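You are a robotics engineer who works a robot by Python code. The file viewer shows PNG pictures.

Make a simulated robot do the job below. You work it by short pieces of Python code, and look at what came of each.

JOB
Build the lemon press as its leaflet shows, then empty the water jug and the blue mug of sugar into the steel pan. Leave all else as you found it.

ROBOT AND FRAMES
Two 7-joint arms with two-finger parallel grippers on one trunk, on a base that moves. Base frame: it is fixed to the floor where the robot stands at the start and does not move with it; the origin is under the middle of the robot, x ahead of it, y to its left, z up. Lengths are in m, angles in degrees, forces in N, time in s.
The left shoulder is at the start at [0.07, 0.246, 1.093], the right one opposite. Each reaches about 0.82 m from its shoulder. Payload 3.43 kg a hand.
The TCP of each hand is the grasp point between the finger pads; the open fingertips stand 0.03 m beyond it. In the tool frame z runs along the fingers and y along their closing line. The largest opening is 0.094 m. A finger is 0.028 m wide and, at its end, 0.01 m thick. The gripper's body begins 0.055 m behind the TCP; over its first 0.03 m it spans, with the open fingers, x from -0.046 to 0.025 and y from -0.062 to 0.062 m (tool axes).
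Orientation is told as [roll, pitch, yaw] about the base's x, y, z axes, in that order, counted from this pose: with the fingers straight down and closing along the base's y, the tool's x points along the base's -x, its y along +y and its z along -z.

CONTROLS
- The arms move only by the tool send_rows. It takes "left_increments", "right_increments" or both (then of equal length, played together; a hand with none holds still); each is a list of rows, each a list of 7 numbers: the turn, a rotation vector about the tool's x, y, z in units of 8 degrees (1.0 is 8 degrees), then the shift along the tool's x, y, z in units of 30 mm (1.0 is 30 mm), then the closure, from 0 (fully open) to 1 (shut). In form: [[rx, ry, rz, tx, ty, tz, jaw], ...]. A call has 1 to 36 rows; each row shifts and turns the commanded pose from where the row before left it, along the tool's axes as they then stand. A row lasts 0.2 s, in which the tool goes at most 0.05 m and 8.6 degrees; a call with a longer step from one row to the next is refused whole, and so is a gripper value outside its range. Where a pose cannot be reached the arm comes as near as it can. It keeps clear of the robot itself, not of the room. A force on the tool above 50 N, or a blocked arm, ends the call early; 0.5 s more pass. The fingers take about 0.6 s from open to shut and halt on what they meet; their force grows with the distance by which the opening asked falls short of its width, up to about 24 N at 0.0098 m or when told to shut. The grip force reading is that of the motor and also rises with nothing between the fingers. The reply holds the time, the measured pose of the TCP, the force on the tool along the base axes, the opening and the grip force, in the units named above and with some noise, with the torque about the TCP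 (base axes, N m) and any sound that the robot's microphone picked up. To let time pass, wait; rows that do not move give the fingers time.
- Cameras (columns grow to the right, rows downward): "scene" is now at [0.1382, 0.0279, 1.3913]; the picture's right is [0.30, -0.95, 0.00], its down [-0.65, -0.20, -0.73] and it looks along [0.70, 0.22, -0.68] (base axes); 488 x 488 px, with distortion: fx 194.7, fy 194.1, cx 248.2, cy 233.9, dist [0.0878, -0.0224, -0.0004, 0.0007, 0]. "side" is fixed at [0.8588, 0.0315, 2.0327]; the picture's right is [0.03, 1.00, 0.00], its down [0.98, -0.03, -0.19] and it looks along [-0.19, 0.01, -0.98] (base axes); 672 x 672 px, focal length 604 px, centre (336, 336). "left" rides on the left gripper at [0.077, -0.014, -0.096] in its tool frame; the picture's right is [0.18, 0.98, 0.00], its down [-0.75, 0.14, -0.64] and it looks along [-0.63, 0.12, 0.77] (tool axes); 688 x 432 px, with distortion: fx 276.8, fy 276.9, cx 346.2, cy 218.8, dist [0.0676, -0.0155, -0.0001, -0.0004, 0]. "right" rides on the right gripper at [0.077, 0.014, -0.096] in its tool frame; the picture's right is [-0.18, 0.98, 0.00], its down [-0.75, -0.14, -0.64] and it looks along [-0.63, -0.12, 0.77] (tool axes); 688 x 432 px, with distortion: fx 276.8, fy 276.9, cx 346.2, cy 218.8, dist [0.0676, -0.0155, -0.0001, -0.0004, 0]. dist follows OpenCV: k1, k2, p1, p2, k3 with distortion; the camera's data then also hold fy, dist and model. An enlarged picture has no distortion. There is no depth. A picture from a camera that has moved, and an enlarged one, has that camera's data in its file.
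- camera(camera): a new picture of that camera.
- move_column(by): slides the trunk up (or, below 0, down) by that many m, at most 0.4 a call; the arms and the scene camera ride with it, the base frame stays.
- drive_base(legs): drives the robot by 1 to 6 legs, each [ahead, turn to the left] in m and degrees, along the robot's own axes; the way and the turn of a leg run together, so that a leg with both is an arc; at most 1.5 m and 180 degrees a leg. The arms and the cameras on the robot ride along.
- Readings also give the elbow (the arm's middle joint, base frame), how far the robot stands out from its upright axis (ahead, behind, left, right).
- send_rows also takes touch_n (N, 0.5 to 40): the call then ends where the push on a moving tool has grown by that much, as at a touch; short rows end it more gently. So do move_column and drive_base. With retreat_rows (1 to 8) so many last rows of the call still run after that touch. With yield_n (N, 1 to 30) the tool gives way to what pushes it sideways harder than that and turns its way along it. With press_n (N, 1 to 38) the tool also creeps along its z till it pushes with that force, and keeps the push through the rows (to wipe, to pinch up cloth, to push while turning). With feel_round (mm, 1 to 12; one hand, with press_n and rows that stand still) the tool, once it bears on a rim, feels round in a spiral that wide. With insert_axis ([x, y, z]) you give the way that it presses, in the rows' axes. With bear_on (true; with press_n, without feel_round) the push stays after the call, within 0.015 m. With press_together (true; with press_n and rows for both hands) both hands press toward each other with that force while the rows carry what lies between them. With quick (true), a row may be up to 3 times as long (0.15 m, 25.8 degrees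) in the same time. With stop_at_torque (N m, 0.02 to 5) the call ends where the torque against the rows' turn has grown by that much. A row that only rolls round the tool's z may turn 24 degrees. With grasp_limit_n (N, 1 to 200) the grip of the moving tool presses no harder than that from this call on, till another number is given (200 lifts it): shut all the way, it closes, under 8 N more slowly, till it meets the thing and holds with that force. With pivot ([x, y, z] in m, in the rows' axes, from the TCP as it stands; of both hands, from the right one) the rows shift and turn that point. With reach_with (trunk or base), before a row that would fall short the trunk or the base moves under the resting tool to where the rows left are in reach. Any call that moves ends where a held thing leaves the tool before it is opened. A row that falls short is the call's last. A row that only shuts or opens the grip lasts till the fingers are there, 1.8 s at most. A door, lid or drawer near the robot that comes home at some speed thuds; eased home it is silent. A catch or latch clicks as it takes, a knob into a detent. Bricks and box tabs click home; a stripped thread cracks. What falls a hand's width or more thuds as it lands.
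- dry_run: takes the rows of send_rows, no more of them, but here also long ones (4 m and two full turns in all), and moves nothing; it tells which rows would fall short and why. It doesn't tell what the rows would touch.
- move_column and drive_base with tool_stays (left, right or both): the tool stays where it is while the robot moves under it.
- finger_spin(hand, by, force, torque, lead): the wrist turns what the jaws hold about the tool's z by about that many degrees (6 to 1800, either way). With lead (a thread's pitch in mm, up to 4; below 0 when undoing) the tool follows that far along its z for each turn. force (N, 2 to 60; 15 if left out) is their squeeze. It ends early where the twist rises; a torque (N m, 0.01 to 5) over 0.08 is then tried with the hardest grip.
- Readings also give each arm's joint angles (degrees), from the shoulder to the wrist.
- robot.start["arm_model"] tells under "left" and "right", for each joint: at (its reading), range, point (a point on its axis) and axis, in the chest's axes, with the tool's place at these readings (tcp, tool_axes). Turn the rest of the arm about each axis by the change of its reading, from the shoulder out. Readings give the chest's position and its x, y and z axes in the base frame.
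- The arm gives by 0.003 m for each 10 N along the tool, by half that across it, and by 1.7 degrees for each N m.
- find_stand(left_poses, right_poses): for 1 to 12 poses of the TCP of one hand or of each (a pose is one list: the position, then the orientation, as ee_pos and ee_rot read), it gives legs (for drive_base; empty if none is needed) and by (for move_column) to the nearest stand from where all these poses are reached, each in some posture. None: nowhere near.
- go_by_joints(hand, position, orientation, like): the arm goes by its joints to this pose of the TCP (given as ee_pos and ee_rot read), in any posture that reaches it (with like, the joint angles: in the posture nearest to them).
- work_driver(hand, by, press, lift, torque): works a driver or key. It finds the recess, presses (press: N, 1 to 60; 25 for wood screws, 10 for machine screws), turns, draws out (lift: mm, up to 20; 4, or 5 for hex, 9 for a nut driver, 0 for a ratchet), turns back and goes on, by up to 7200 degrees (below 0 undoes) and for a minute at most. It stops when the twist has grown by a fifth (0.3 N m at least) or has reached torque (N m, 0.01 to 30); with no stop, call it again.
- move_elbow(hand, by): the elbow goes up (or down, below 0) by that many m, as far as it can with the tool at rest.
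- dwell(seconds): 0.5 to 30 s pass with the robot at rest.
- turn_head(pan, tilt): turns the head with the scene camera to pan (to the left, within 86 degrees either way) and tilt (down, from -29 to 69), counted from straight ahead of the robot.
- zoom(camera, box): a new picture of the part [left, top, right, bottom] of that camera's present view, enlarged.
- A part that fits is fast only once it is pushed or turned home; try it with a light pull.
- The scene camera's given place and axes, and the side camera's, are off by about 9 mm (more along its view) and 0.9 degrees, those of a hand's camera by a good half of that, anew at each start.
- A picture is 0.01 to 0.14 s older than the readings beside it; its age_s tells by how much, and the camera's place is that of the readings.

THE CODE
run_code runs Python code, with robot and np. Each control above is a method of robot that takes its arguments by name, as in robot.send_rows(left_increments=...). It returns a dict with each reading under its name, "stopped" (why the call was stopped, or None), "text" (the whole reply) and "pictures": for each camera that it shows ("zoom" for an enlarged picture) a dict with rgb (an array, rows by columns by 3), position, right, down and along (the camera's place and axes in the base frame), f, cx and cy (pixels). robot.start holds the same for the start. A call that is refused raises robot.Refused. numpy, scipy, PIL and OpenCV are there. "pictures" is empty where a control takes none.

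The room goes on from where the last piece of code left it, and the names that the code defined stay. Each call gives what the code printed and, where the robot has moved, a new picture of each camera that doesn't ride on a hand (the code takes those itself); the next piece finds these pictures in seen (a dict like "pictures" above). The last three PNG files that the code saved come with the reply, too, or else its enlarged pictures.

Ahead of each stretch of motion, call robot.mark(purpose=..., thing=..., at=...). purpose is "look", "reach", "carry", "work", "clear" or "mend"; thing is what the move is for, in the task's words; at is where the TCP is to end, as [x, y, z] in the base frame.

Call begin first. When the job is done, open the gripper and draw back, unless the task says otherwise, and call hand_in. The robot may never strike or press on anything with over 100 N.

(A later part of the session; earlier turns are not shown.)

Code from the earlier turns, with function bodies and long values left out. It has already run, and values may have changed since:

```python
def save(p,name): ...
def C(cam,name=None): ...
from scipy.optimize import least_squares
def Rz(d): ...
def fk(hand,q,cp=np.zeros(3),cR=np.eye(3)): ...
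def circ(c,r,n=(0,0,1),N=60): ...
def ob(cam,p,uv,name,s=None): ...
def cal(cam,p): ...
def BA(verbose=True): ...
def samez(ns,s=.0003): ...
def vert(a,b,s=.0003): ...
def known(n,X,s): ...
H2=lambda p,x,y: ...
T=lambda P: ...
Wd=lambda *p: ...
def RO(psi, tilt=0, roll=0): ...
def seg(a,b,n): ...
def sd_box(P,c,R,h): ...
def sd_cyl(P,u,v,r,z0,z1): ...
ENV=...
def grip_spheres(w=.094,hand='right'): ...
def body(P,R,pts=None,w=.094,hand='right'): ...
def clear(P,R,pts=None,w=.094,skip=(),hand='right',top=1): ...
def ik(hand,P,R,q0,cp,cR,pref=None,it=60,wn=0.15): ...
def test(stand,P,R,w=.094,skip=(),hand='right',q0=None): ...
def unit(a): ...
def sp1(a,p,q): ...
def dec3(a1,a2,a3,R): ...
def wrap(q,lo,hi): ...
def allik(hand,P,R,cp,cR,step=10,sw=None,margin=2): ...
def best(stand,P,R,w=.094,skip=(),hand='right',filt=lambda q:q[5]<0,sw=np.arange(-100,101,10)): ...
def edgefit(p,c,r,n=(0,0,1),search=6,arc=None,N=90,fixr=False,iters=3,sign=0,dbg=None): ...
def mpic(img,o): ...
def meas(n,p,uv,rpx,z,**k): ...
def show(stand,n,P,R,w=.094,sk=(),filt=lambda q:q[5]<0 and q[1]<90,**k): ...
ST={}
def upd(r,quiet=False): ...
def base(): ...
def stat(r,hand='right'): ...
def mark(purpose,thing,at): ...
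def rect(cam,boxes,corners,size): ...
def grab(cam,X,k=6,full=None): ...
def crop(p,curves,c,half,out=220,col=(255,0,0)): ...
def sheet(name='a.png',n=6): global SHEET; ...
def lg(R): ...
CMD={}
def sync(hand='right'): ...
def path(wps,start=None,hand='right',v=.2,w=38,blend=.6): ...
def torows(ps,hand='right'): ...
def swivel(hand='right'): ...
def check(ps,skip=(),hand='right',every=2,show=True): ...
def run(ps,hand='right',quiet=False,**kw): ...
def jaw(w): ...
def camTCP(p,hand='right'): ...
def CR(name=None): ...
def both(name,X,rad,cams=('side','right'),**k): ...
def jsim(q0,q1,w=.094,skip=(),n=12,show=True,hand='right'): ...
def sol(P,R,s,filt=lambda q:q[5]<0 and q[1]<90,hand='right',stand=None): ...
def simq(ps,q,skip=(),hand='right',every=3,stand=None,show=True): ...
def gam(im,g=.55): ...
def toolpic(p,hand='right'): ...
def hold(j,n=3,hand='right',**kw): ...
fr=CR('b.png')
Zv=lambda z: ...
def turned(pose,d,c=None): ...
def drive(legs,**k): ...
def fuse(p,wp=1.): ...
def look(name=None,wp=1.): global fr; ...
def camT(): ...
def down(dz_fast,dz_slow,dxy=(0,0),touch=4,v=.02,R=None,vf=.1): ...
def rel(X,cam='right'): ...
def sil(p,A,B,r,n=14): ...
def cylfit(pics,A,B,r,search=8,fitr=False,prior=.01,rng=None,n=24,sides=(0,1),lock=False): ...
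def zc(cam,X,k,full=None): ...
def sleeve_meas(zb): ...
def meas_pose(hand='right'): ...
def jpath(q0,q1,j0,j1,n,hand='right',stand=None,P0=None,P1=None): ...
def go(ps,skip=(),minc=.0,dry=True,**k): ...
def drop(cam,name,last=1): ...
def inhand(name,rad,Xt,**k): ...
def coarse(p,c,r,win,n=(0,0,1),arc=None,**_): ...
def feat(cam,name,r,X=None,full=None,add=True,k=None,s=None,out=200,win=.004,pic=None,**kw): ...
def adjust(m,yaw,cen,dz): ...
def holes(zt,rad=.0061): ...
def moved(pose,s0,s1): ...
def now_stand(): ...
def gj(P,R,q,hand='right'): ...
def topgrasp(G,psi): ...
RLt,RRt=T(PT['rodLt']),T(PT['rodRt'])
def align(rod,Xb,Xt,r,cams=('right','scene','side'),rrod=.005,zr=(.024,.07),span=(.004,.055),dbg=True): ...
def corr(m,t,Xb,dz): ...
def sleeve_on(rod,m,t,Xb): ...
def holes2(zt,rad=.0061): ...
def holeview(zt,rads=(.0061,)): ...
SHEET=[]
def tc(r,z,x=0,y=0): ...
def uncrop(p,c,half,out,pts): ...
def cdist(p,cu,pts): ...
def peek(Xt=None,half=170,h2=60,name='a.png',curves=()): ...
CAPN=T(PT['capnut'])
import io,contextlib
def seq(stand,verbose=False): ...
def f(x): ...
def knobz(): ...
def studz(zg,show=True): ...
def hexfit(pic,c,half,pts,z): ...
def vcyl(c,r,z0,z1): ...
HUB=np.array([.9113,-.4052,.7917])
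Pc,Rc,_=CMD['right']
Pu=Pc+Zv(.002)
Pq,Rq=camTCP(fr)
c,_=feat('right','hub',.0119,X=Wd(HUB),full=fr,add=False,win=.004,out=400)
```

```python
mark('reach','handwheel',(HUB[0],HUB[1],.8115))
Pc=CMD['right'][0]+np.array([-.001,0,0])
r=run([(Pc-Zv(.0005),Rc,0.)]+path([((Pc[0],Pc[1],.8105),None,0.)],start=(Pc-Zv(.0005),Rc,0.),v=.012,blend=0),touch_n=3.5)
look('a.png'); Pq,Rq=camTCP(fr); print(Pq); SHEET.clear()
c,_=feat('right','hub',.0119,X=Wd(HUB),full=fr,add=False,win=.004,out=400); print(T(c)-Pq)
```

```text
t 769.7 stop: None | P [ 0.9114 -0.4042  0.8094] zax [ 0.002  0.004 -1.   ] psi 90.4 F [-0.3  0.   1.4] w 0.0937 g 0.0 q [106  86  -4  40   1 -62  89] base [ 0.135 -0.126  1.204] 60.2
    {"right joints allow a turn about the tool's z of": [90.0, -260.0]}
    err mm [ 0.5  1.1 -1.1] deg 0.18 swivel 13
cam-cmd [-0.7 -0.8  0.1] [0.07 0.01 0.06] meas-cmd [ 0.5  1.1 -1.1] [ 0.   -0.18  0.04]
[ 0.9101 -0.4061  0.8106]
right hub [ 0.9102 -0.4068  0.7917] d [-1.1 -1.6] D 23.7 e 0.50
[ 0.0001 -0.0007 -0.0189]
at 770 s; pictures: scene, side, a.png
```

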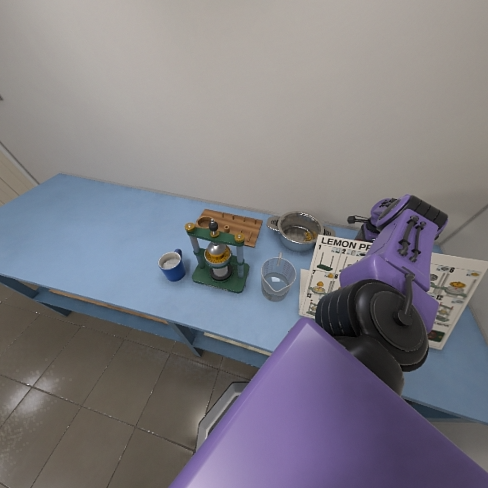

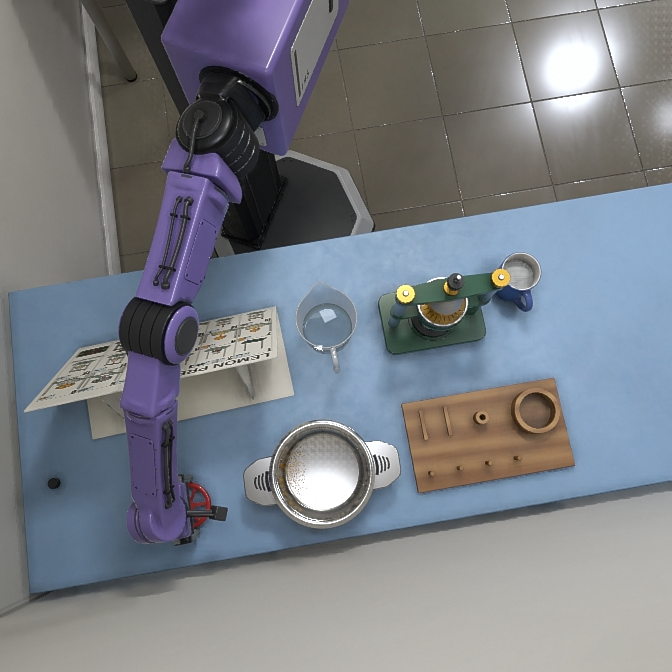

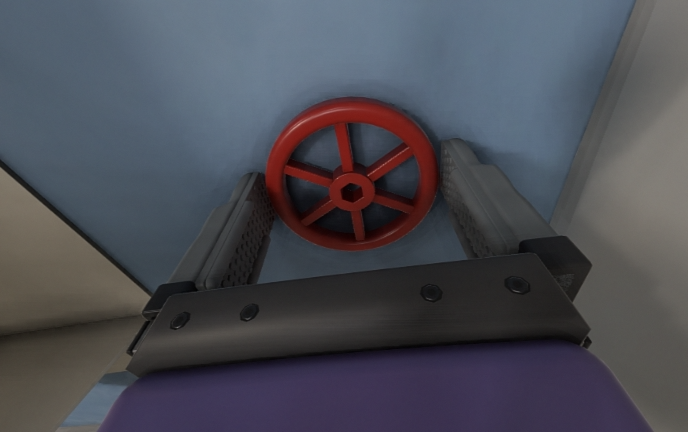

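```python
r=hold(1,1,quiet=True); stat(r)
look(); Pq,Rq=camTCP(fr); SHEET.clear()
Xh,_=inhand('hub',.0119,(0,0,.0187),win=.003,out=400); print(Xh)
P0=CMD['right'][0].copy(); SPX=np.array([.6165,.144,1.094])
for psi in (112,172):
  ps=path([(P0+Zv(.03),None,None,.08),((.895,-.38,1.0),None,None),((.83,-.22,1.11),None,None),((.70,.03,1.145),RO(psi-10),None),((SPX[0]+.005,SPX[1]-.008,1.145),RO(psi),None),((SPX[0],SPX[1],1.131),None,None,.05)],v=.22)
  q=simq(ps,ST['right_joint angles'],skip=('table','spindle'),every=2)
  print(robot.dry_run(right_increments=torows(ps[:36]))['text'])
```

```text
t 770.6 stop: None | P [ 0.9115 -0.4046  0.8094] zax [ 0.002  0.002 -1.   ] psi 90.4 F [-0.9  0.3  1.9] w 0.0907 g 24.1 q [105  86  -3  39   1 -62  89] base [ 0.135 -0.126  1.204] 60.2
    {'right_mean force': [0.13, -0.2, 0.75], "right joints allow a turn about the tool's z of": [90.0, -280.0]}
cam-cmd [-0.5 -1.1  0.3] [-0.03  0.05  0.02] meas-cmd [ 0.7  0.7 -0.8] [-0.12 -0.12  0.01]
right hub [ 0.9103 -0.407   0.7918] d [ 0.  -0.7] D 23.7 e 0.30
[-0.0007  0.      0.0187]
   1 [ 0.911 -0.405  0.821] [122  82 -30  43  14 -60  84] e0.000 sw2 (0.05, 'pan', 'hand')
   3 [ 0.908 -0.4    0.868] [135  70 -55  54  31 -60  77] e0.000 sw-12 (0.09, 'wallB', 'wrist')
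   5 [ 0.9   -0.388  0.948] [145  57 -70  66  39 -64  75] e0.000 sw-18 (0.098, 'wallB', 'wrist')
   7 [ 0.884 -0.352  1.015] [150  43 -74  77  41 -67  77] e0.000 sw-19 (0.114, 'wallB', 'wrist')
   9 [ 0.858 -0.288  1.063] [151  29 -72  89  42 -67  81] e0.000 sw-19 (0.131, 'strut', 'hand')
   11 [ 0.828 -0.219  1.102] [152  16 -69  98  43 -70  87] e0.000 sw-21 (0.126, 'leaf', 'hand')
   13 [ 0.791 -0.146  1.12 ] [153   4 -62 106  45 -71  92] e0.000 sw-23 (0.102, 'leaf', 'hand')
   15 [ 0.752 -0.071  1.131] [154  -7 -54 111  48 -72  98] e0.000 sw-26 (0.112, 'leaf', 'hand')
   17 [0.712 0.004 1.141] [155 -15 -45 111  52 -76 106] e0.000 sw-29 (0.107, 'nutR', 'hand')
   19 [0.666 0.075 1.145] [157 -22 -35 110  56 -78 112] e0.000 sw-32 (0.076, 'nutR', 'hand')
   21 [0.627 0.128 1.141] [159 -22 -24 107  52 -76 119] e0.000 sw-29 (0.076, 'nutR', 'hand')
   23 [0.617 0.143 1.133] [159 -22 -21 106  52 -75 121] e0.000 sw-28 (0.074, 'bar', 'hand')
   24 [0.617 0.144 1.131] [159 -22 -21 106  51 -75 121] e0.000 sw-28 (0.073, 'bar', 'hand')
worst (0.042, 'leaf', 'fore', 0) rows 25 maxerr 0.000 maxdq 18
every row is in reach
   1 [ 0.911 -0.405  0.821] [122  82 -30  43  14 -60  84] e0.000 sw2 (0.05, 'pan', 'hand')
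   3 [ 0.908 -0.4    0.869] [135  70 -56  54  31 -60  77] e0.000 sw-12 (0.09, 'wallB', 'wrist')
   5 [ 0.9   -0.388  0.948] [145  57 -70  66  39 -64  75] e0.000 sw-18 (0.098, 'wallB', 'wrist')
   7 [ 0.883 -0.351  1.016] [150  43 -74  77  41 -67  77] e0.000 sw-19 (0.115, 'wallB', 'wrist')
   9 [ 0.857 -0.287  1.064] [151  29 -72  89  42 -67  81] e0.000 sw-19 (0.131, 'strut', 'hand')
   11 [ 0.83  -0.223  1.102] [153  16 -69  98  43 -70  85] e0.000 sw-20 (0.128, 'leaf', 'hand')
   13 [ 0.803 -0.169  1.117] [155   8 -63 104  41 -70  80] e0.000 sw-19 (0.109, 'leaf', 'hand')
   15 [ 0.776 -0.117  1.124] [157   2 -56 108  40 -69  73] e0.000 sw-18 (0.101, 'leaf', 'hand')
   17 [ 0.75  -0.065  1.132] [160  -3 -49 111  39 -69  67] e0.000 sw-17 (0.117, 'leaf', 'hand')
   19 [ 0.723 -0.014  1.139] [162  -6 -40 112  38 -70  62] e0.000 sw-17 (0.12, 'nutR', 'hand')
   21 [0.689 0.043 1.144] [163 -10 -31 111  39 -72  60] e0.000 sw-18 (0.084, 'nutR', 'hand')
   23 [0.644 0.106 1.144] [163 -14 -22 108  42 -73  63] e0.000 sw-20 (0.074, 'nutR', 'hand')
   25 [0.619 0.14  1.136] [161 -16 -17 106  44 -73  65] e0.000 sw-22 (0.078, 'bar', 'hand')
   27 [0.617 0.144 1.131] [161 -17 -17 106  44 -72  65] e0.000 sw-22 (0.073, 'bar', 'hand')
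worst (0.042, 'leaf', 'fore', 0) rows 28 maxerr 0.000 maxdq 18
every row is in reach
at 771 s; pictures: scene, side, 930_zoom.png
```

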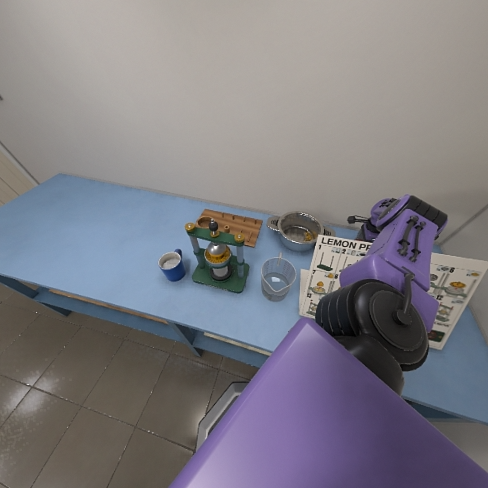

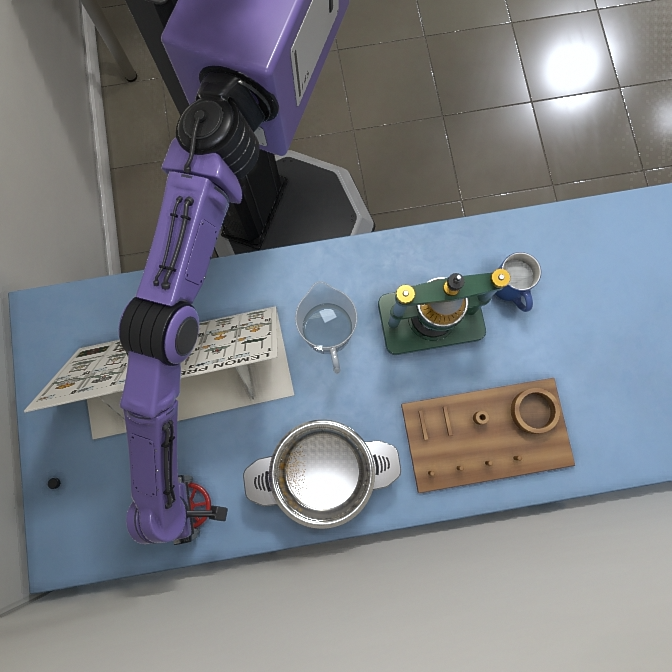

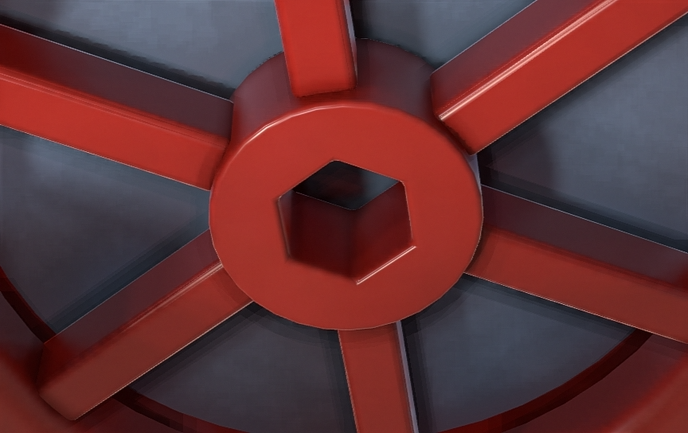

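```python
WB=.0297
mark('carry','handwheel',(SPX[0],SPX[1],1.1015))
r=go(ps,skip=('table','spindle'))
p,p2=peek((0,0,.035),half=300,h2=130)
Pq,Rq=camTCP(fr); SHEET.clear()
Xh,_=inhand('hub',.0119,(0,0,.0187),win=.003,out=400); print(Xh)
save(fr['rgb'],'b.png')
```

```text
worst (0.042, 'leaf', 'fore', 0) rows 28 maxerr 0.000 maxdq 18
t 776.8 stop: None | P [0.615  0.1453 1.1292] zax [ 0.001 -0.002 -1.   ] psi 171.8 F [-0.5 -0.2 -0.7] w 0.0907 g 24.3 q [161 -12 -13 106  37 -70  69] base [ 0.135 -0.126  1.204] 60.2
    {"right joints allow a turn about the tool's z of": [30.0, -320.0]}
    err mm [-1.5  1.3 -1.8] deg 0.21 swivel -16
cam-cmd [-1.1  2.6 -1.3] [-0.01 -0.14 -0.1 ] meas-cmd [-1.5  1.3 -1.8] [-0.11 -0.08 -0.15]
camTCP [0.6154 0.1466 1.1297]
right hub [0.616  0.1466 1.111 ] d [ 0.6 -0. ] D 23.7 e 0.48
[-0.0006  0.0001  0.0187]
at 777 s; pictures: scene, side, a.png, b.png
```

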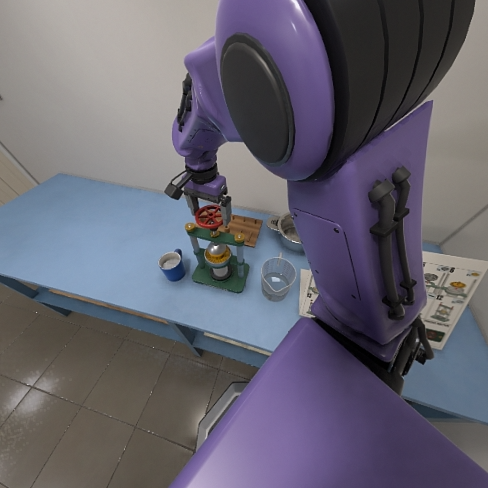

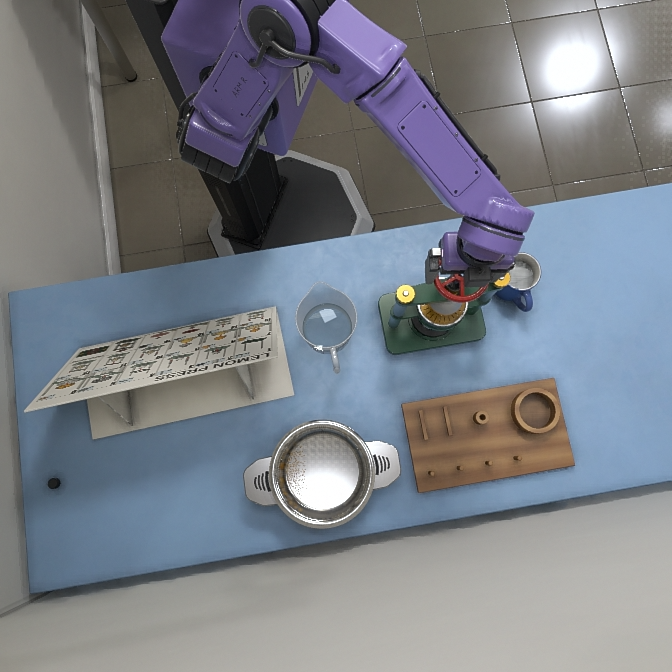

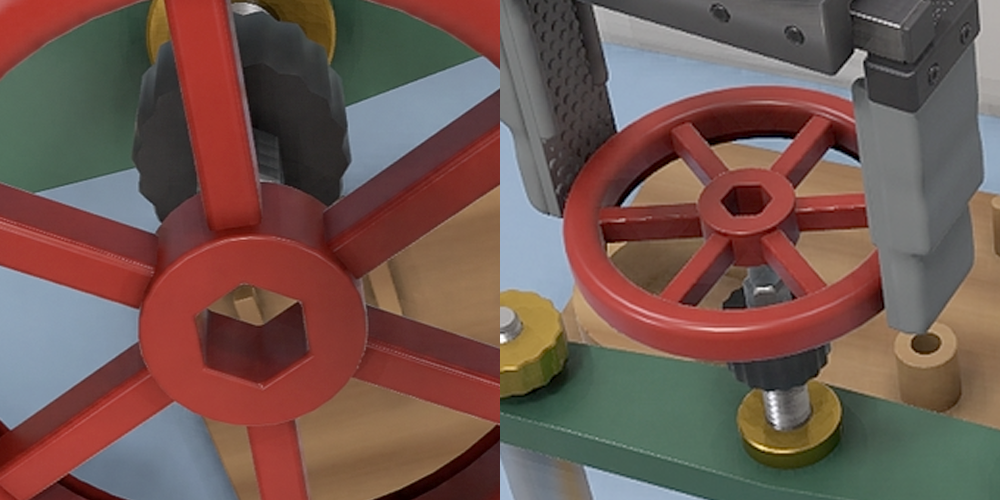

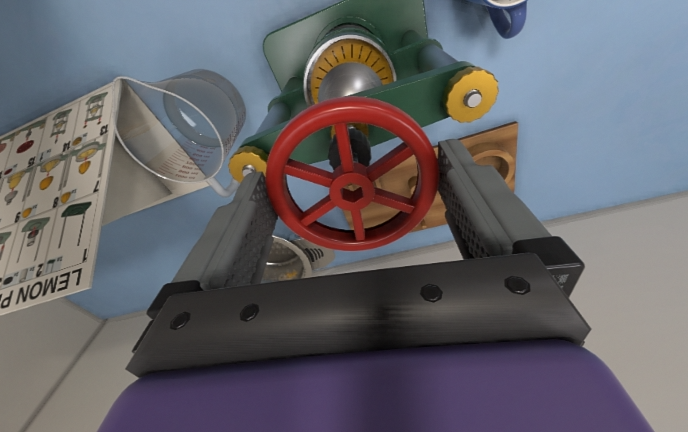

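```python
SHEET.clear()
hubX=Pq+Rq@Xh
ck,rk=feat('right','knob',.0133,X=Wd([.6165,.1445,1.0715]),full=fr,add=False,win=.003,out=300,arc=[(60,155),(205,300)],fixr=True)
cl,_=feat('right','rodLt',.0039,full=fr,add=False,win=.003,out=300)
pb=zc('scene',Wd([.6165,.1445,1.07]),6,C('scene'))
b,rb,eb=edgefit(pb,Wd([.6165,.1445,1.034]),.0138,search=6,arc=[(70,330)])
h,rh,eh=edgefit(pb,coarse(pb,Wd(hubX),.0119,.004),.0119,search=3)
n=unit(np.cross([0,0,1],hubX-T(pb['position']))); print('hub',hubX,'scene boss',T(b),'scene hub',T(h),'n',n,'lat',(T(b)-T(h))@n*1000)
SHEET.append(gam(crop(pb,[circ(b,rb,N=24),circ(h,rh,N=24)],Wd([.6165,.1445,1.075]),110,300),.7))
print('knob-hub',(T(ck)-hubX)[:2]*1000,'via rodL',(T(cl)-RLt+np.array([.6172,.1449,0])-hubX)[:2]*1000)
sheet('a.png')
```

```text
right knob [0.6166 0.1454 1.0715] d [0.1 0.9] D 26.6 e 0.26
right rodLt [0.6166 0.2281 1.0462] d [-0.9  1.2] D 7.9 e 0.24
hub [0.616  0.1466 1.111 ] scene boss [0.6152 0.1436 1.034 ] scene hub [0.6163 0.1456 1.111 ] n [-0.4894  0.8721  0.    ] lat -1.265085065408825
knob-hub [ 0.5434 -1.2193] via rodL [ 0.2861 -0.6774]
at 777 s; pictures: a.png
```

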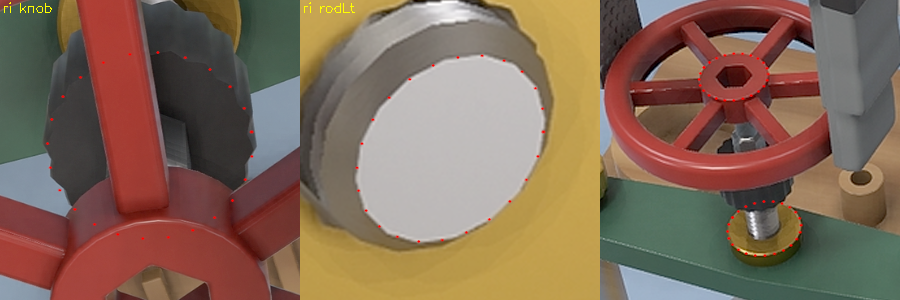

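```python
Pc=CMD['right'][0]+np.array([.0004,-.001,0])
r=run(path([(Pc-Zv(.004),None,None),(Pc-Zv(.036),None,None)],v=.018,blend=0),touch_n=4)
p,p2=peek((0,0,.025),half=300,h2=130)
print('wheel bottom',CMD['right'][0][2]-WB)
```

```text
t 779.5 stop: stopped in row 11 (right hand): the force on the tool changed by as much as was asked; the commanded pose now lies on the row's line, as far along as the tool got | P [0.6165 0.145  1.1019] zax [ 0.001 -0.002 -1.   ] psi 171.8 F [ 0.6 -0.3  0.4] w 0.0907 g 24.1 q [159 -12 -13 108  36 -64  66] base [ 0.135 -0.126  1.204] 60.0
    {"right joints allow a turn about the tool's z of": [30.0, -310.0], 'stopped in row 11 (right hand)': "the force on the tool changed by as much as was asked; the commanded pose now lies on the row's line, as far along as the tool got"}
    err mm [0.4 0.7 7.9] deg 0.10 swivel -16
    resynced
cam-cmd [ 0.1 -0.2 -0.5] [-0.02  0.03  0.03] meas-cmd [0. 0. 0.] [0. 0. 0.]
camTCP [0.6166 0.1448 1.1014]
wheel bottom 1.07204392819445
at 779 s; pictures: scene, side, a.png
```

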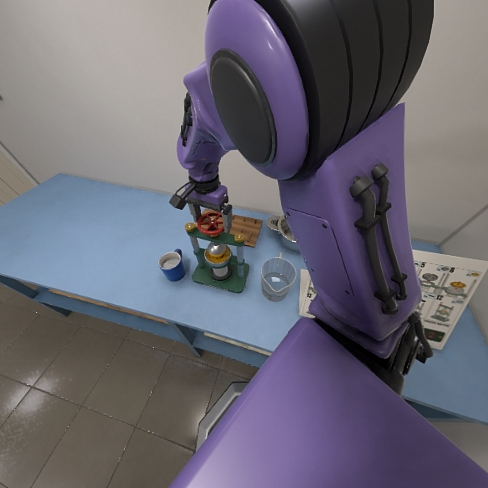

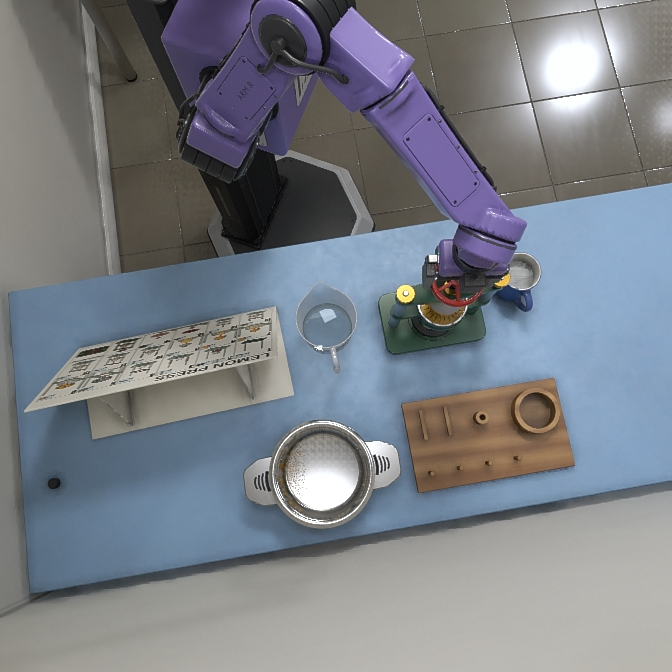

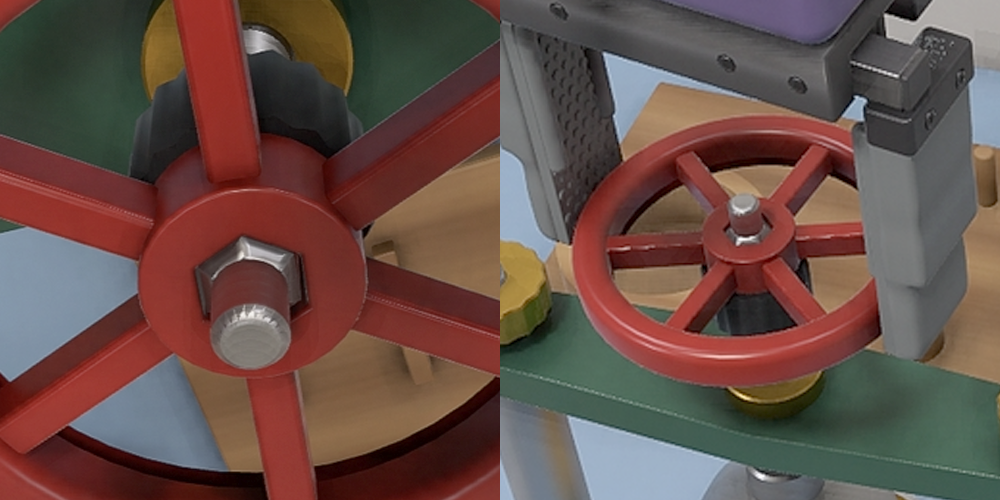

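```python
JC=np.array([.63,-.064,.85]); MC=np.array([.585,.321,.83])
fs=C('scene'); fsd=C('side')
j1=zc('right',Wd(JC),2.4,fr); j2=zc('scene',Wd(JC),6,fs); j3=zc('side',Wd(JC),5,fsd)
m2_=zc('scene',Wd(MC),6,fs); m3_=zc('side',Wd(MC),6,fsd)
save(np.hstack([gam(crop(j1,[],Wd(JC),230,600),.8),gam(crop(j2,[],Wd(JC),200,600),.8),gam(crop(j3,[],Wd(JC),290,600),.8)]),'a.png')
save(np.hstack([gam(crop(m2_,[],Wd(MC),150,600),.8),gam(crop(m3_,[],Wd(MC),250,600),.8)]),'b.png')
```

```text
at 779 s; pictures: a.png, b.png
```

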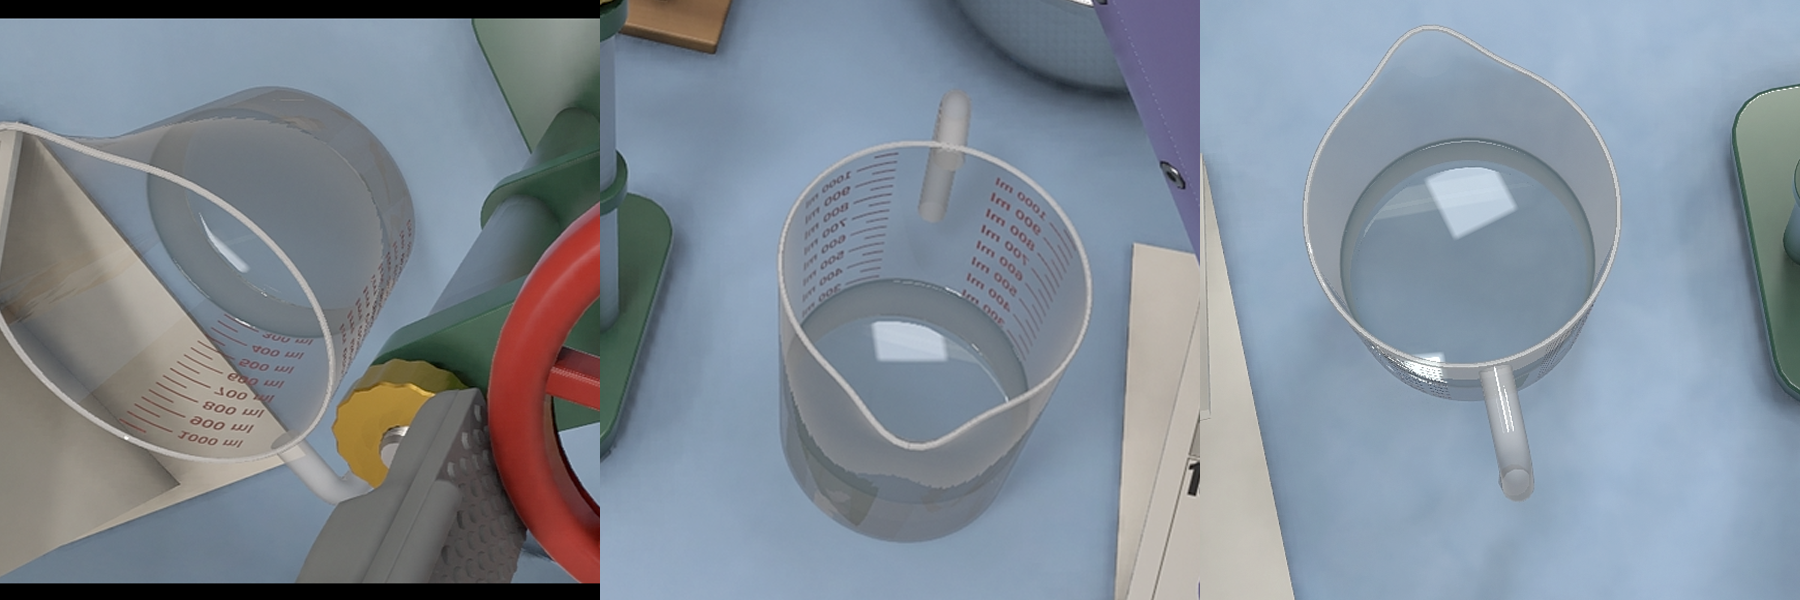

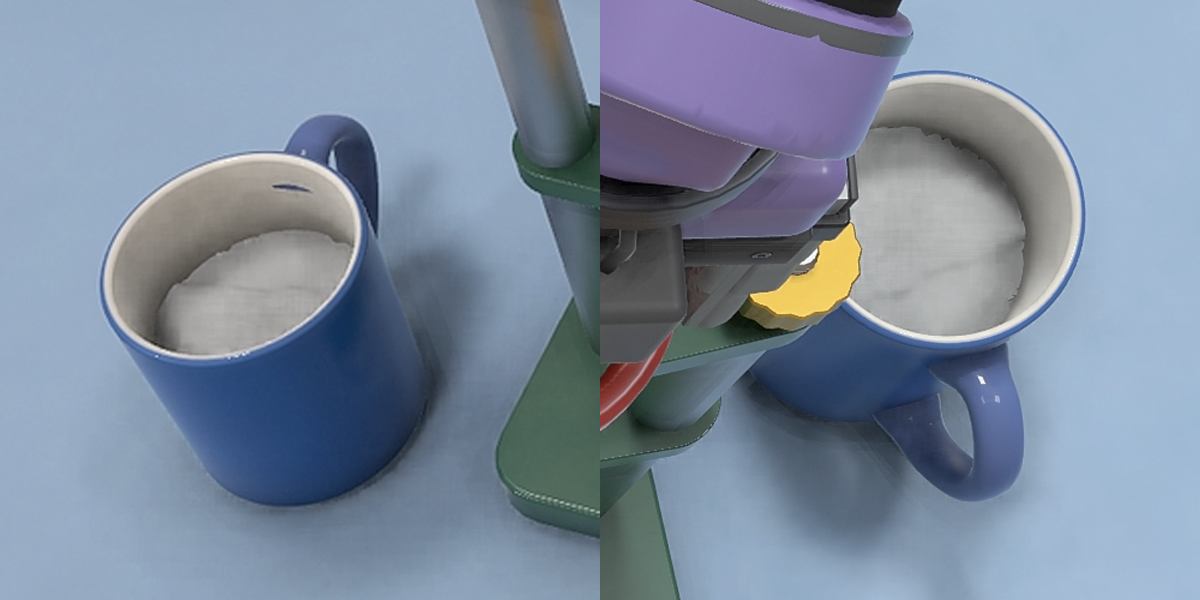

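```python
ENV['wheel']=vcyl((.6165,.1445),.046,1.07,1.085)
s0=now_stand(); Pc,Rc,_=CMD['right']
ps0=path([((Pc[0],Pc[1],1.145),RO(172),0.,.1)],start=(Pc,Rc,0.))
with contextlib.redirect_stdout(io.StringIO()): q0=simq(ps0,ST['right_joint angles'])
CZ=.8125
for stand in [(.135,-.27,40,1.204),(.135,-.31,45,1.204),(.135,-.31,35,1.204),(.135,-.34,45,1.204),(.135,-.34,35,1.204)]:
    pose=moved(ps0[-1],s0,stand); print(stand,pose[0].round(3))
    for psi in (150,):
        ps=path([((.80,-.50,1.12),RO(psi),jaw(.036)),((CAPN[0]+.005,CAPN[1]+.005,1.03),None,None),((CAPN[0],CAPN[1],CZ),None,None)],start=pose)
        q=simq(ps,q0,skip=('table',),stand=stand,show=False); pts=fk('right',q,np.array([stand[0],stand[1],stand[3]]),Rz(stand[2]))[2]
        print('   ',q.round(),clear(ps[-1][0],ps[-1][1],pts,.036,('table',),top=3))
```

```text
(0.135, -0.27, 40, 1.204) [ 0.68  -0.18   1.145]
worst (0.018, 'leaf', 'fore', 21) rows 22 maxerr 0.000 maxdq 8
    [121.  69. -22.  59.   2. -50.  21.] [(0.018, 'leaf', 'fore'), (0.036, 'wallR', 'wrist'), (0.086, 'strut', 'hand')]
(0.135, -0.31, 45, 1.204) [ 0.67  -0.173  1.145]
worst (0.028, 'leaf', 'fore', 21) rows 22 maxerr 0.000 maxdq 6
    [137.  70. -37.  66.  -1. -45.  23.] [(0.028, 'leaf', 'fore'), (0.036, 'wallR', 'wrist'), (0.086, 'strut', 'hand')]
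(0.135, -0.31, 35, 1.204) [ 0.686 -0.268  1.145]
worst (0.025, 'leaf', 'fore', 19) rows 20 maxerr 0.000 maxdq 7
    [112.  54. -19.  63.  13. -46.  20.] [(0.025, 'leaf', 'fore'), (0.036, 'wallR', 'wrist'), (0.086, 'strut', 'hand')]
(0.135, -0.34, 45, 1.204) [ 0.67  -0.203  1.145]
worst (0.032, 'leaf', 'hand', 16) rows 22 maxerr 0.000 maxdq 6
    [133.  66. -35.  71.   2. -42.  23.] [(0.034, 'leaf', 'fore'), (0.036, 'wallR', 'wrist'), (0.086, 'strut', 'hand')]
(0.135, -0.34, 35, 1.204) [ 0.686 -0.298  1.145]
worst (0.03, 'leaf', 'fore', 18) rows 19 maxerr 0.000 maxdq 7
    [113.  49. -20.  67.  15. -44.  21.] [(0.03, 'leaf', 'fore'), (0.036, 'wallR', 'wrist'), (0.086, 'strut', 'hand')]
at 779 s; pictures: none, as the robot has not moved
```

```python
mark('clear','handwheel',ps0[-1][0])
hold(0.,1,quiet=True)
r=go(ps0,skip=('wheel','spindle'),quiet=True)
p,p2=peek((0,0,.06),half=300,h2=130); Pq,Rq=camTCP(fr); SHEET.clear()
STUD,_=feat('right','stud',.003,X=Wd([.6165,.1445,1.094]),full=fr,add=False,win=.004); sheet('b.png')
jugH=zc('right',Wd(JC),2.2,fr)
mark('reach','black cap',(CAPN[0],CAPN[1],CZ))
r=drive([[0,30],[-.184,0],[0,-48]])
print(now_stand(),CMD['right'][0])
```

```text
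worst (0.032, 'nutL', 'hand', 0) rows 6 maxerr 0.000 maxdq 2
cam-cmd [-1.1  1.  -1.2] [-0.1  -0.14 -0.12] meas-cmd [-0.5 -0.1 -0.5] [-0.11 -0.08 -0.15]
camTCP [0.6154 0.1459 1.1438]
right stud [0.6163 0.146  1.094 ] d [-0.2  1.5] D 6.0 e 0.59
t 787.0 stop: None | P [ 0.6766 -0.2039  1.1453] zax [ 0.002 -0.003 -1.   ] psi 154.0 F [-0.1  0.3 -0.8] w 0.0941 g 0.0 q [163 -11 -13 105  37 -72  70] base [ 0.133 -0.31   1.204] 41.7
(np.float64(0.13348269499879958), np.float64(-0.31032884193361315), 41.650000000000006, np.float64(1.2043)) [ 0.6766 -0.2039  1.1453]
at 787 s; pictures: scene, side, a.png, b.png
```

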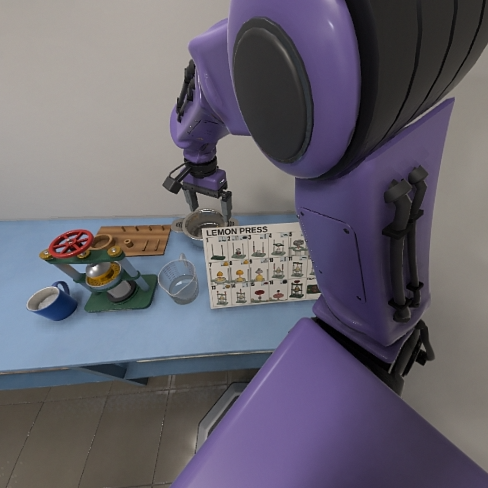

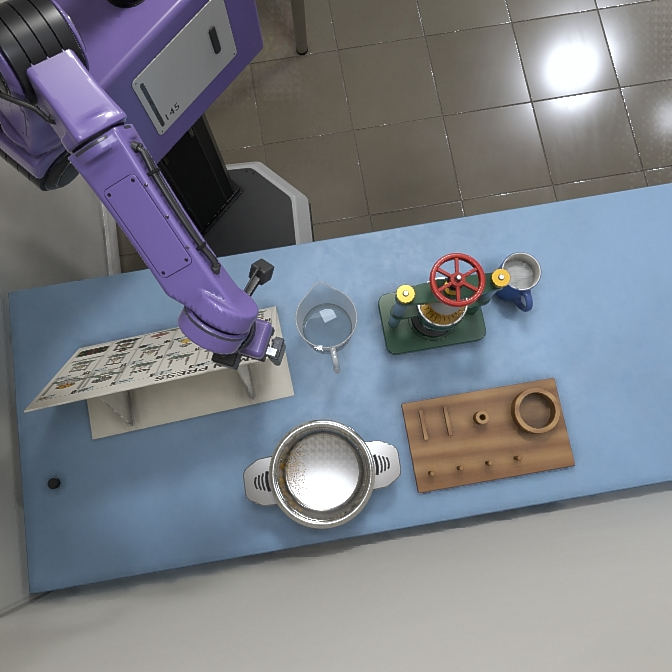

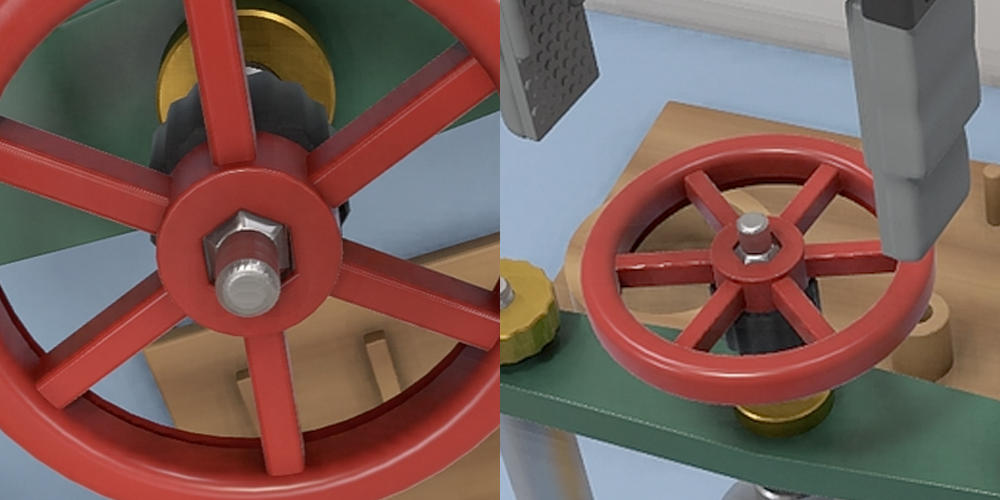

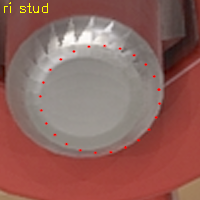

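```python
look(); jugH2=zc('right',Wd(JC),2.2,fr); jugS2=zc('scene',Wd(JC),6,C('scene'))
ps=path([((.80,-.50,1.12),RO(150),jaw(.036)),((CAPN[0]+.008,CAPN[1]+.008,1.04),None,None),((CAPN[0],CAPN[1],.90),None,None),((CAPN[0],CAPN[1],.845),None,None,.1)],v=.22)
q=simq(ps,ST['right_joint angles'],skip=('table',),every=3)
r=go(ps,skip=('table',))
look(); Pq,Rq=camTCP(fr); SHEET.clear()
c,_=feat('right','cap',.0105,X=Wd(CAPN),full=fr,add=False,win=.004,out=400); print(T(c)-Pq)
capp=zc('right',Wd(CAPN-Zv(.008)),6,fr)
save(np.hstack([gam(crop(jugH2,[],Wd(JC),230,600),.8),gam(crop(jugS2,[],Wd(JC),200,600),.8)]),'b.png')
save(np.hstack([gam(fr['rgb'],.7),gam(crop(capp,[circ(c,.0105,N=20)],Wd(CAPN-Zv(.008)),150,432),.5)]),'a.png')
```

```text
cam-cmd [ 1.7 -0.5 -0.4] [ 0.15 -0.04  0.06] meas-cmd [0. 0. 0.] [0. 0. 0.]
   2 [ 0.701 -0.262  1.14 ] [164  -7 -20 108  33 -70  63] e0.000 sw-12 (0.063, 'leaf', 'hand')
   5 [ 0.75  -0.379  1.13 ] [164   4 -34 107  26 -68  51] e0.000 sw-6 (0.059, 'leaf', 'hand')
   8 [ 0.795 -0.494  1.115] [162  17 -45  97  20 -69  41] e0.000 sw-1 (0.076, 'leaf', 'hand')
   11 [ 0.822 -0.605  1.065] [160  33 -53  85  16 -66  31] e0.000 sw2 (0.091, 'leaf', 'hand')
   14 [ 0.827 -0.658  0.968] [153  48 -52  78  12 -58  23] e0.000 sw2 (0.04, 'leaf', 'hand')
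   17 [ 0.824 -0.661  0.874] [140  58 -42  73   8 -48  21] e0.000 sw3 (0.037, 'wallR', 'wrist')
   20 [ 0.824 -0.662  0.845] [134  61 -36  70   6 -46  21] e0.000 sw4 (0.036, 'wallR', 'wrist')
worst (0.032, 'leaf', 'hand', 15) rows 21 maxerr 0.000 maxdq 6
worst (0.032, 'leaf', 'hand', 15) rows 21 maxerr 0.000 maxdq 6
t 791.9 stop: None | P [ 0.8232 -0.661   0.8424] zax [-0.005  0.003 -1.   ] psi 150.2 F [-0.1  0.1  0.1] w 0.0362 g 0.1 q [128  59 -36  69  14 -47  17] base [ 0.134 -0.311  1.205] 41.7
    {"right joints allow a turn about the tool's z of": [170.0, -210.0]}
    err mm [-0.3  0.5 -2.6] deg 0.34 swivel -1
cam-cmd [ 1.2 -0.1 -2.4] [0.13 0.27 0.31] meas-cmd [-0.3  0.5 -2.6] [0.15 0.26 0.15]
right cap [ 0.8193 -0.6635  0.799 ] d [-4.2 -2. ] D 20.6 e 0.45
[-0.0054 -0.0019 -0.0436]
at 792 s; pictures: scene, side, b.png, a.png
```

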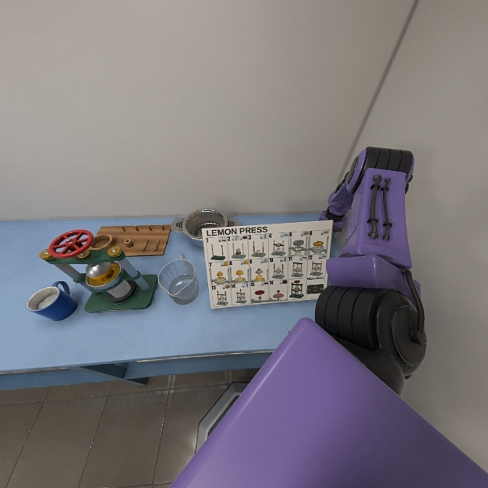

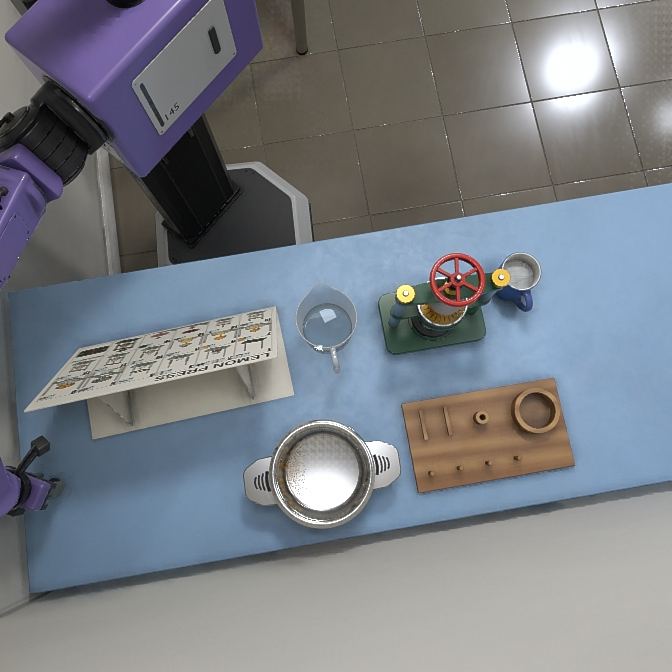

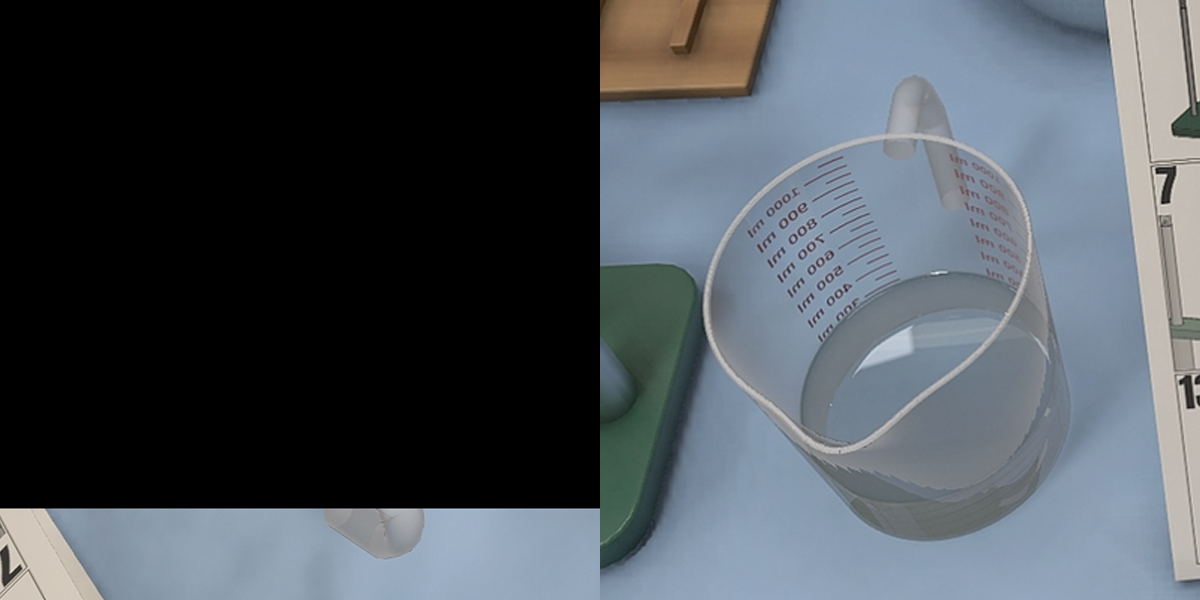

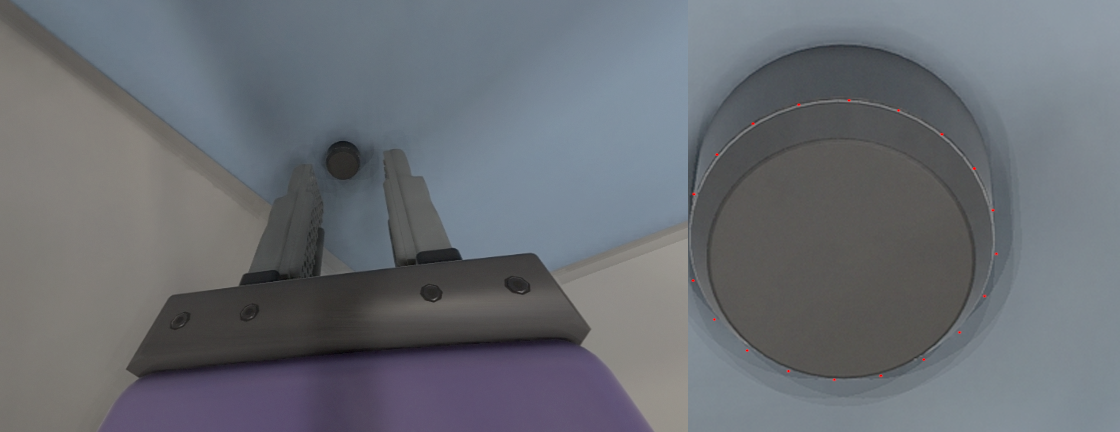

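```python
cc=Wd(CAPN-Zv(.008)); U=lambda pts:uncrop(capp,cc,150,432,[(x-688,y) for x,y in pts])
bot=U([(845,44),(780,60),(910,58),(730,100),(960,102)]); ring=U([(845,100),(753,124),(941,134),(697,195),(993,212),(996,254),(690,250)]); top=U([(842,138),(708,255),(975,262),(835,377),(750,172),(930,170),(745,345),(930,345)])
def f(x):
    return np.r_[cdist(capp,circ(Wd([x[0],x[1],.7805]),x[2]),bot),cdist(capp,circ(Wd([x[0],x[1],x[3]]),x[2]),ring),cdist(capp,circ(Wd([x[0],x[1],x[5]]),x[4]),top)]
so=least_squares(f,[.822,-.664,.011,.79,.0095,.793],x_scale=1e-3); print(so.x,so.fun.round(1)); dC=so.x[:2]-Pq[:2]; print(dC,Rq.T@np.r_[dC,0])
```

```text
[ 0.8229 -0.6668  0.011   0.7895  0.0095  0.7924] [ 1.4 -0.7  1.7 -2.4 -1.5  0.1  0.6 -0.4 -0.4  0.5  1.1  0.   0.6  0.1
 -0.  -0.5 -0.7 -0.2  2.7 -2.1]
[-0.0017 -0.0052] [-0.001  -0.0054 -0.    ]
at 792 s; pictures: none, as the robot has not moved
```

```python
Pc=CMD['right'][0]+np.r_[dC*.95,-.030]
r=run(path([(Pc+Zv(.016),None,None),(Pc+Zv(.004),None,None,.04)],v=.05,blend=.3),quiet=True)
r=run(path([(Pc,None,None)],v=.012,blend=0),touch_n=4)
look(); Pq,Rq=camTCP(fr); SHEET.clear(); print(Pq)
print(inhand('captop',.0095,(0,0,Pq[2]-.7924),win=.003,out=400)); sheet('a.png')
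```

```text
t 794.2 stop: None | P [ 0.8216 -0.6666  0.8136] zax [-0.005  0.003 -1.   ] psi 150.2 F [-0.2 -0.6 -0.6] w 0.0362 g 0.1 q [120  63 -28  64  13 -46  16] base [ 0.134 -0.311  1.205] 41.7
    {"right joints allow a turn about the tool's z of": [170.0, -210.0]}
    err mm [-0.5 -0.4  0.3] deg 0.10 swivel -1
cam-cmd [ 0.7  0.4 -0.3] [0.05 0.16 0.04] meas-cmd [-0.5 -0.4  0.3] [ 0.06  0.08 -0.  ]
[ 0.8228 -0.6659  0.813 ]
right captop [ 0.823  -0.666   0.7924] d [ 0.3 -0.1] D 18.8 e 0.49
(array([-0.0003,  0.0001,  0.0206]), np.float64(0.009410206526723223))
at 794 s; pictures: scene, side, a.png
```

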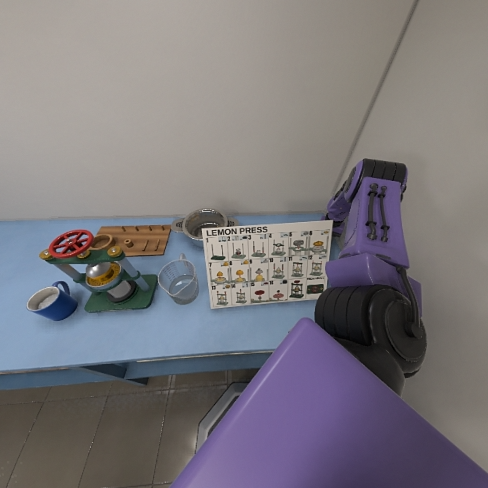

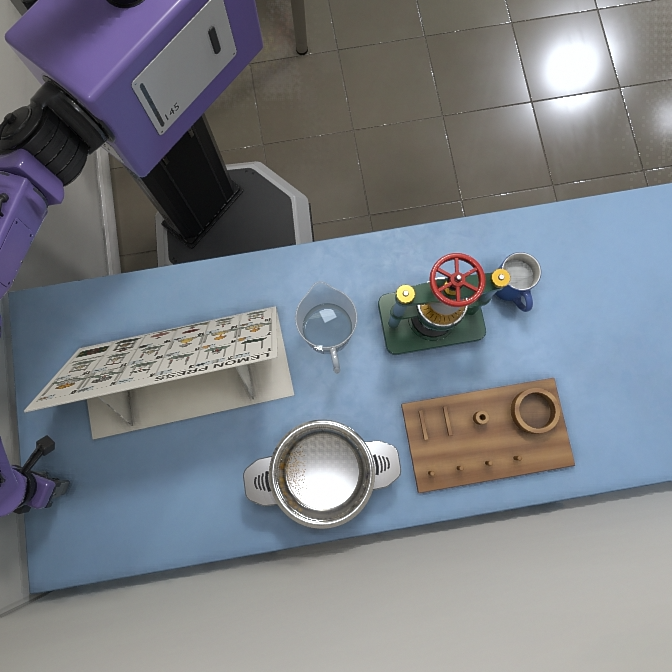

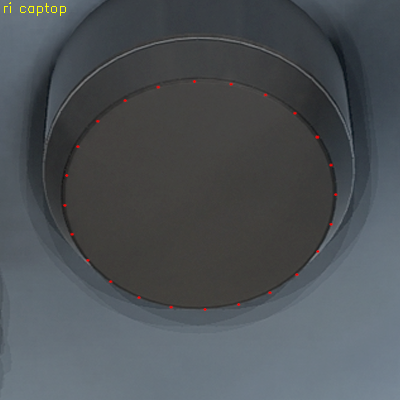

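```python
r=hold(1,1,quiet=True); stat(r)
look(); Pq,Rq=camTCP(fr); SHEET.clear(); Xcap,_=inhand('captop',.0095,(0,0,.0206),win=.003,out=400); print(Xcap); CB=.0325
def Hpts(c,az,ro,zt,zb):
    d=np.array([np.cos(np.radians(az)),np.sin(np.radians(az)),0]); c=np.array([c[0],c[1],0])
    return [Wd(c+d*a+Zv(z)) for a,z in [(.057,zt),(.08,zt),(ro-.012,zt),(ro-.003,zt-.004),(ro,zt-.012),(ro,zt-.03),(ro,zt-.05),(ro,zb)]]
JC0=np.array([.612,-.066])
cu=[np.array(Hpts(JC0,6,.103,.905,.83)),circ(Wd([*JC0,.914]),.058,N=24),circ(Wd([*JC0,.7805]),.05,N=24)]
jugside=zc('side',Wd(JC),5,C('side'))
save(np.vstack([np.hstack([gam(crop(j2,cu,Wd(JC),200,700),.8),gam(crop(jugS2,cu,Wd(JC),200,700),.8)]),np.hstack([gam(crop(jugside,cu,Wd(JC),290,700),.8),gam(crop(jugH,cu,Wd(JC),230,700),.8)])]),'a.png')
```

```text
t 794.7 stop: None | P [ 0.8216 -0.6666  0.8134] zax [ 0.004 -0.    -1.   ] psi 150.3 F [-0.1  0.   0. ] w 0.0211 g 24.2 q [121  63 -29  65  13 -45  16] base [ 0.134 -0.311  1.205] 41.7
    {'right_mean force': [-0.17, 0.35, 0.38], "right joints allow a turn about the tool's z of": [170.0, -210.0]}
cam-cmd [ 0.4 -1.6 -0.2] [-0.06 -0.45  0.08] meas-cmd [-0.6 -0.4  0.1] [-0.14 -0.48  0.08]
right captop [ 0.823  -0.6681  0.7926] d [ 0.4 -0.3] D 18.8 e 0.30
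[-0.0005 -0.      0.0206]
at 795 s; pictures: scene, side, a.png
```

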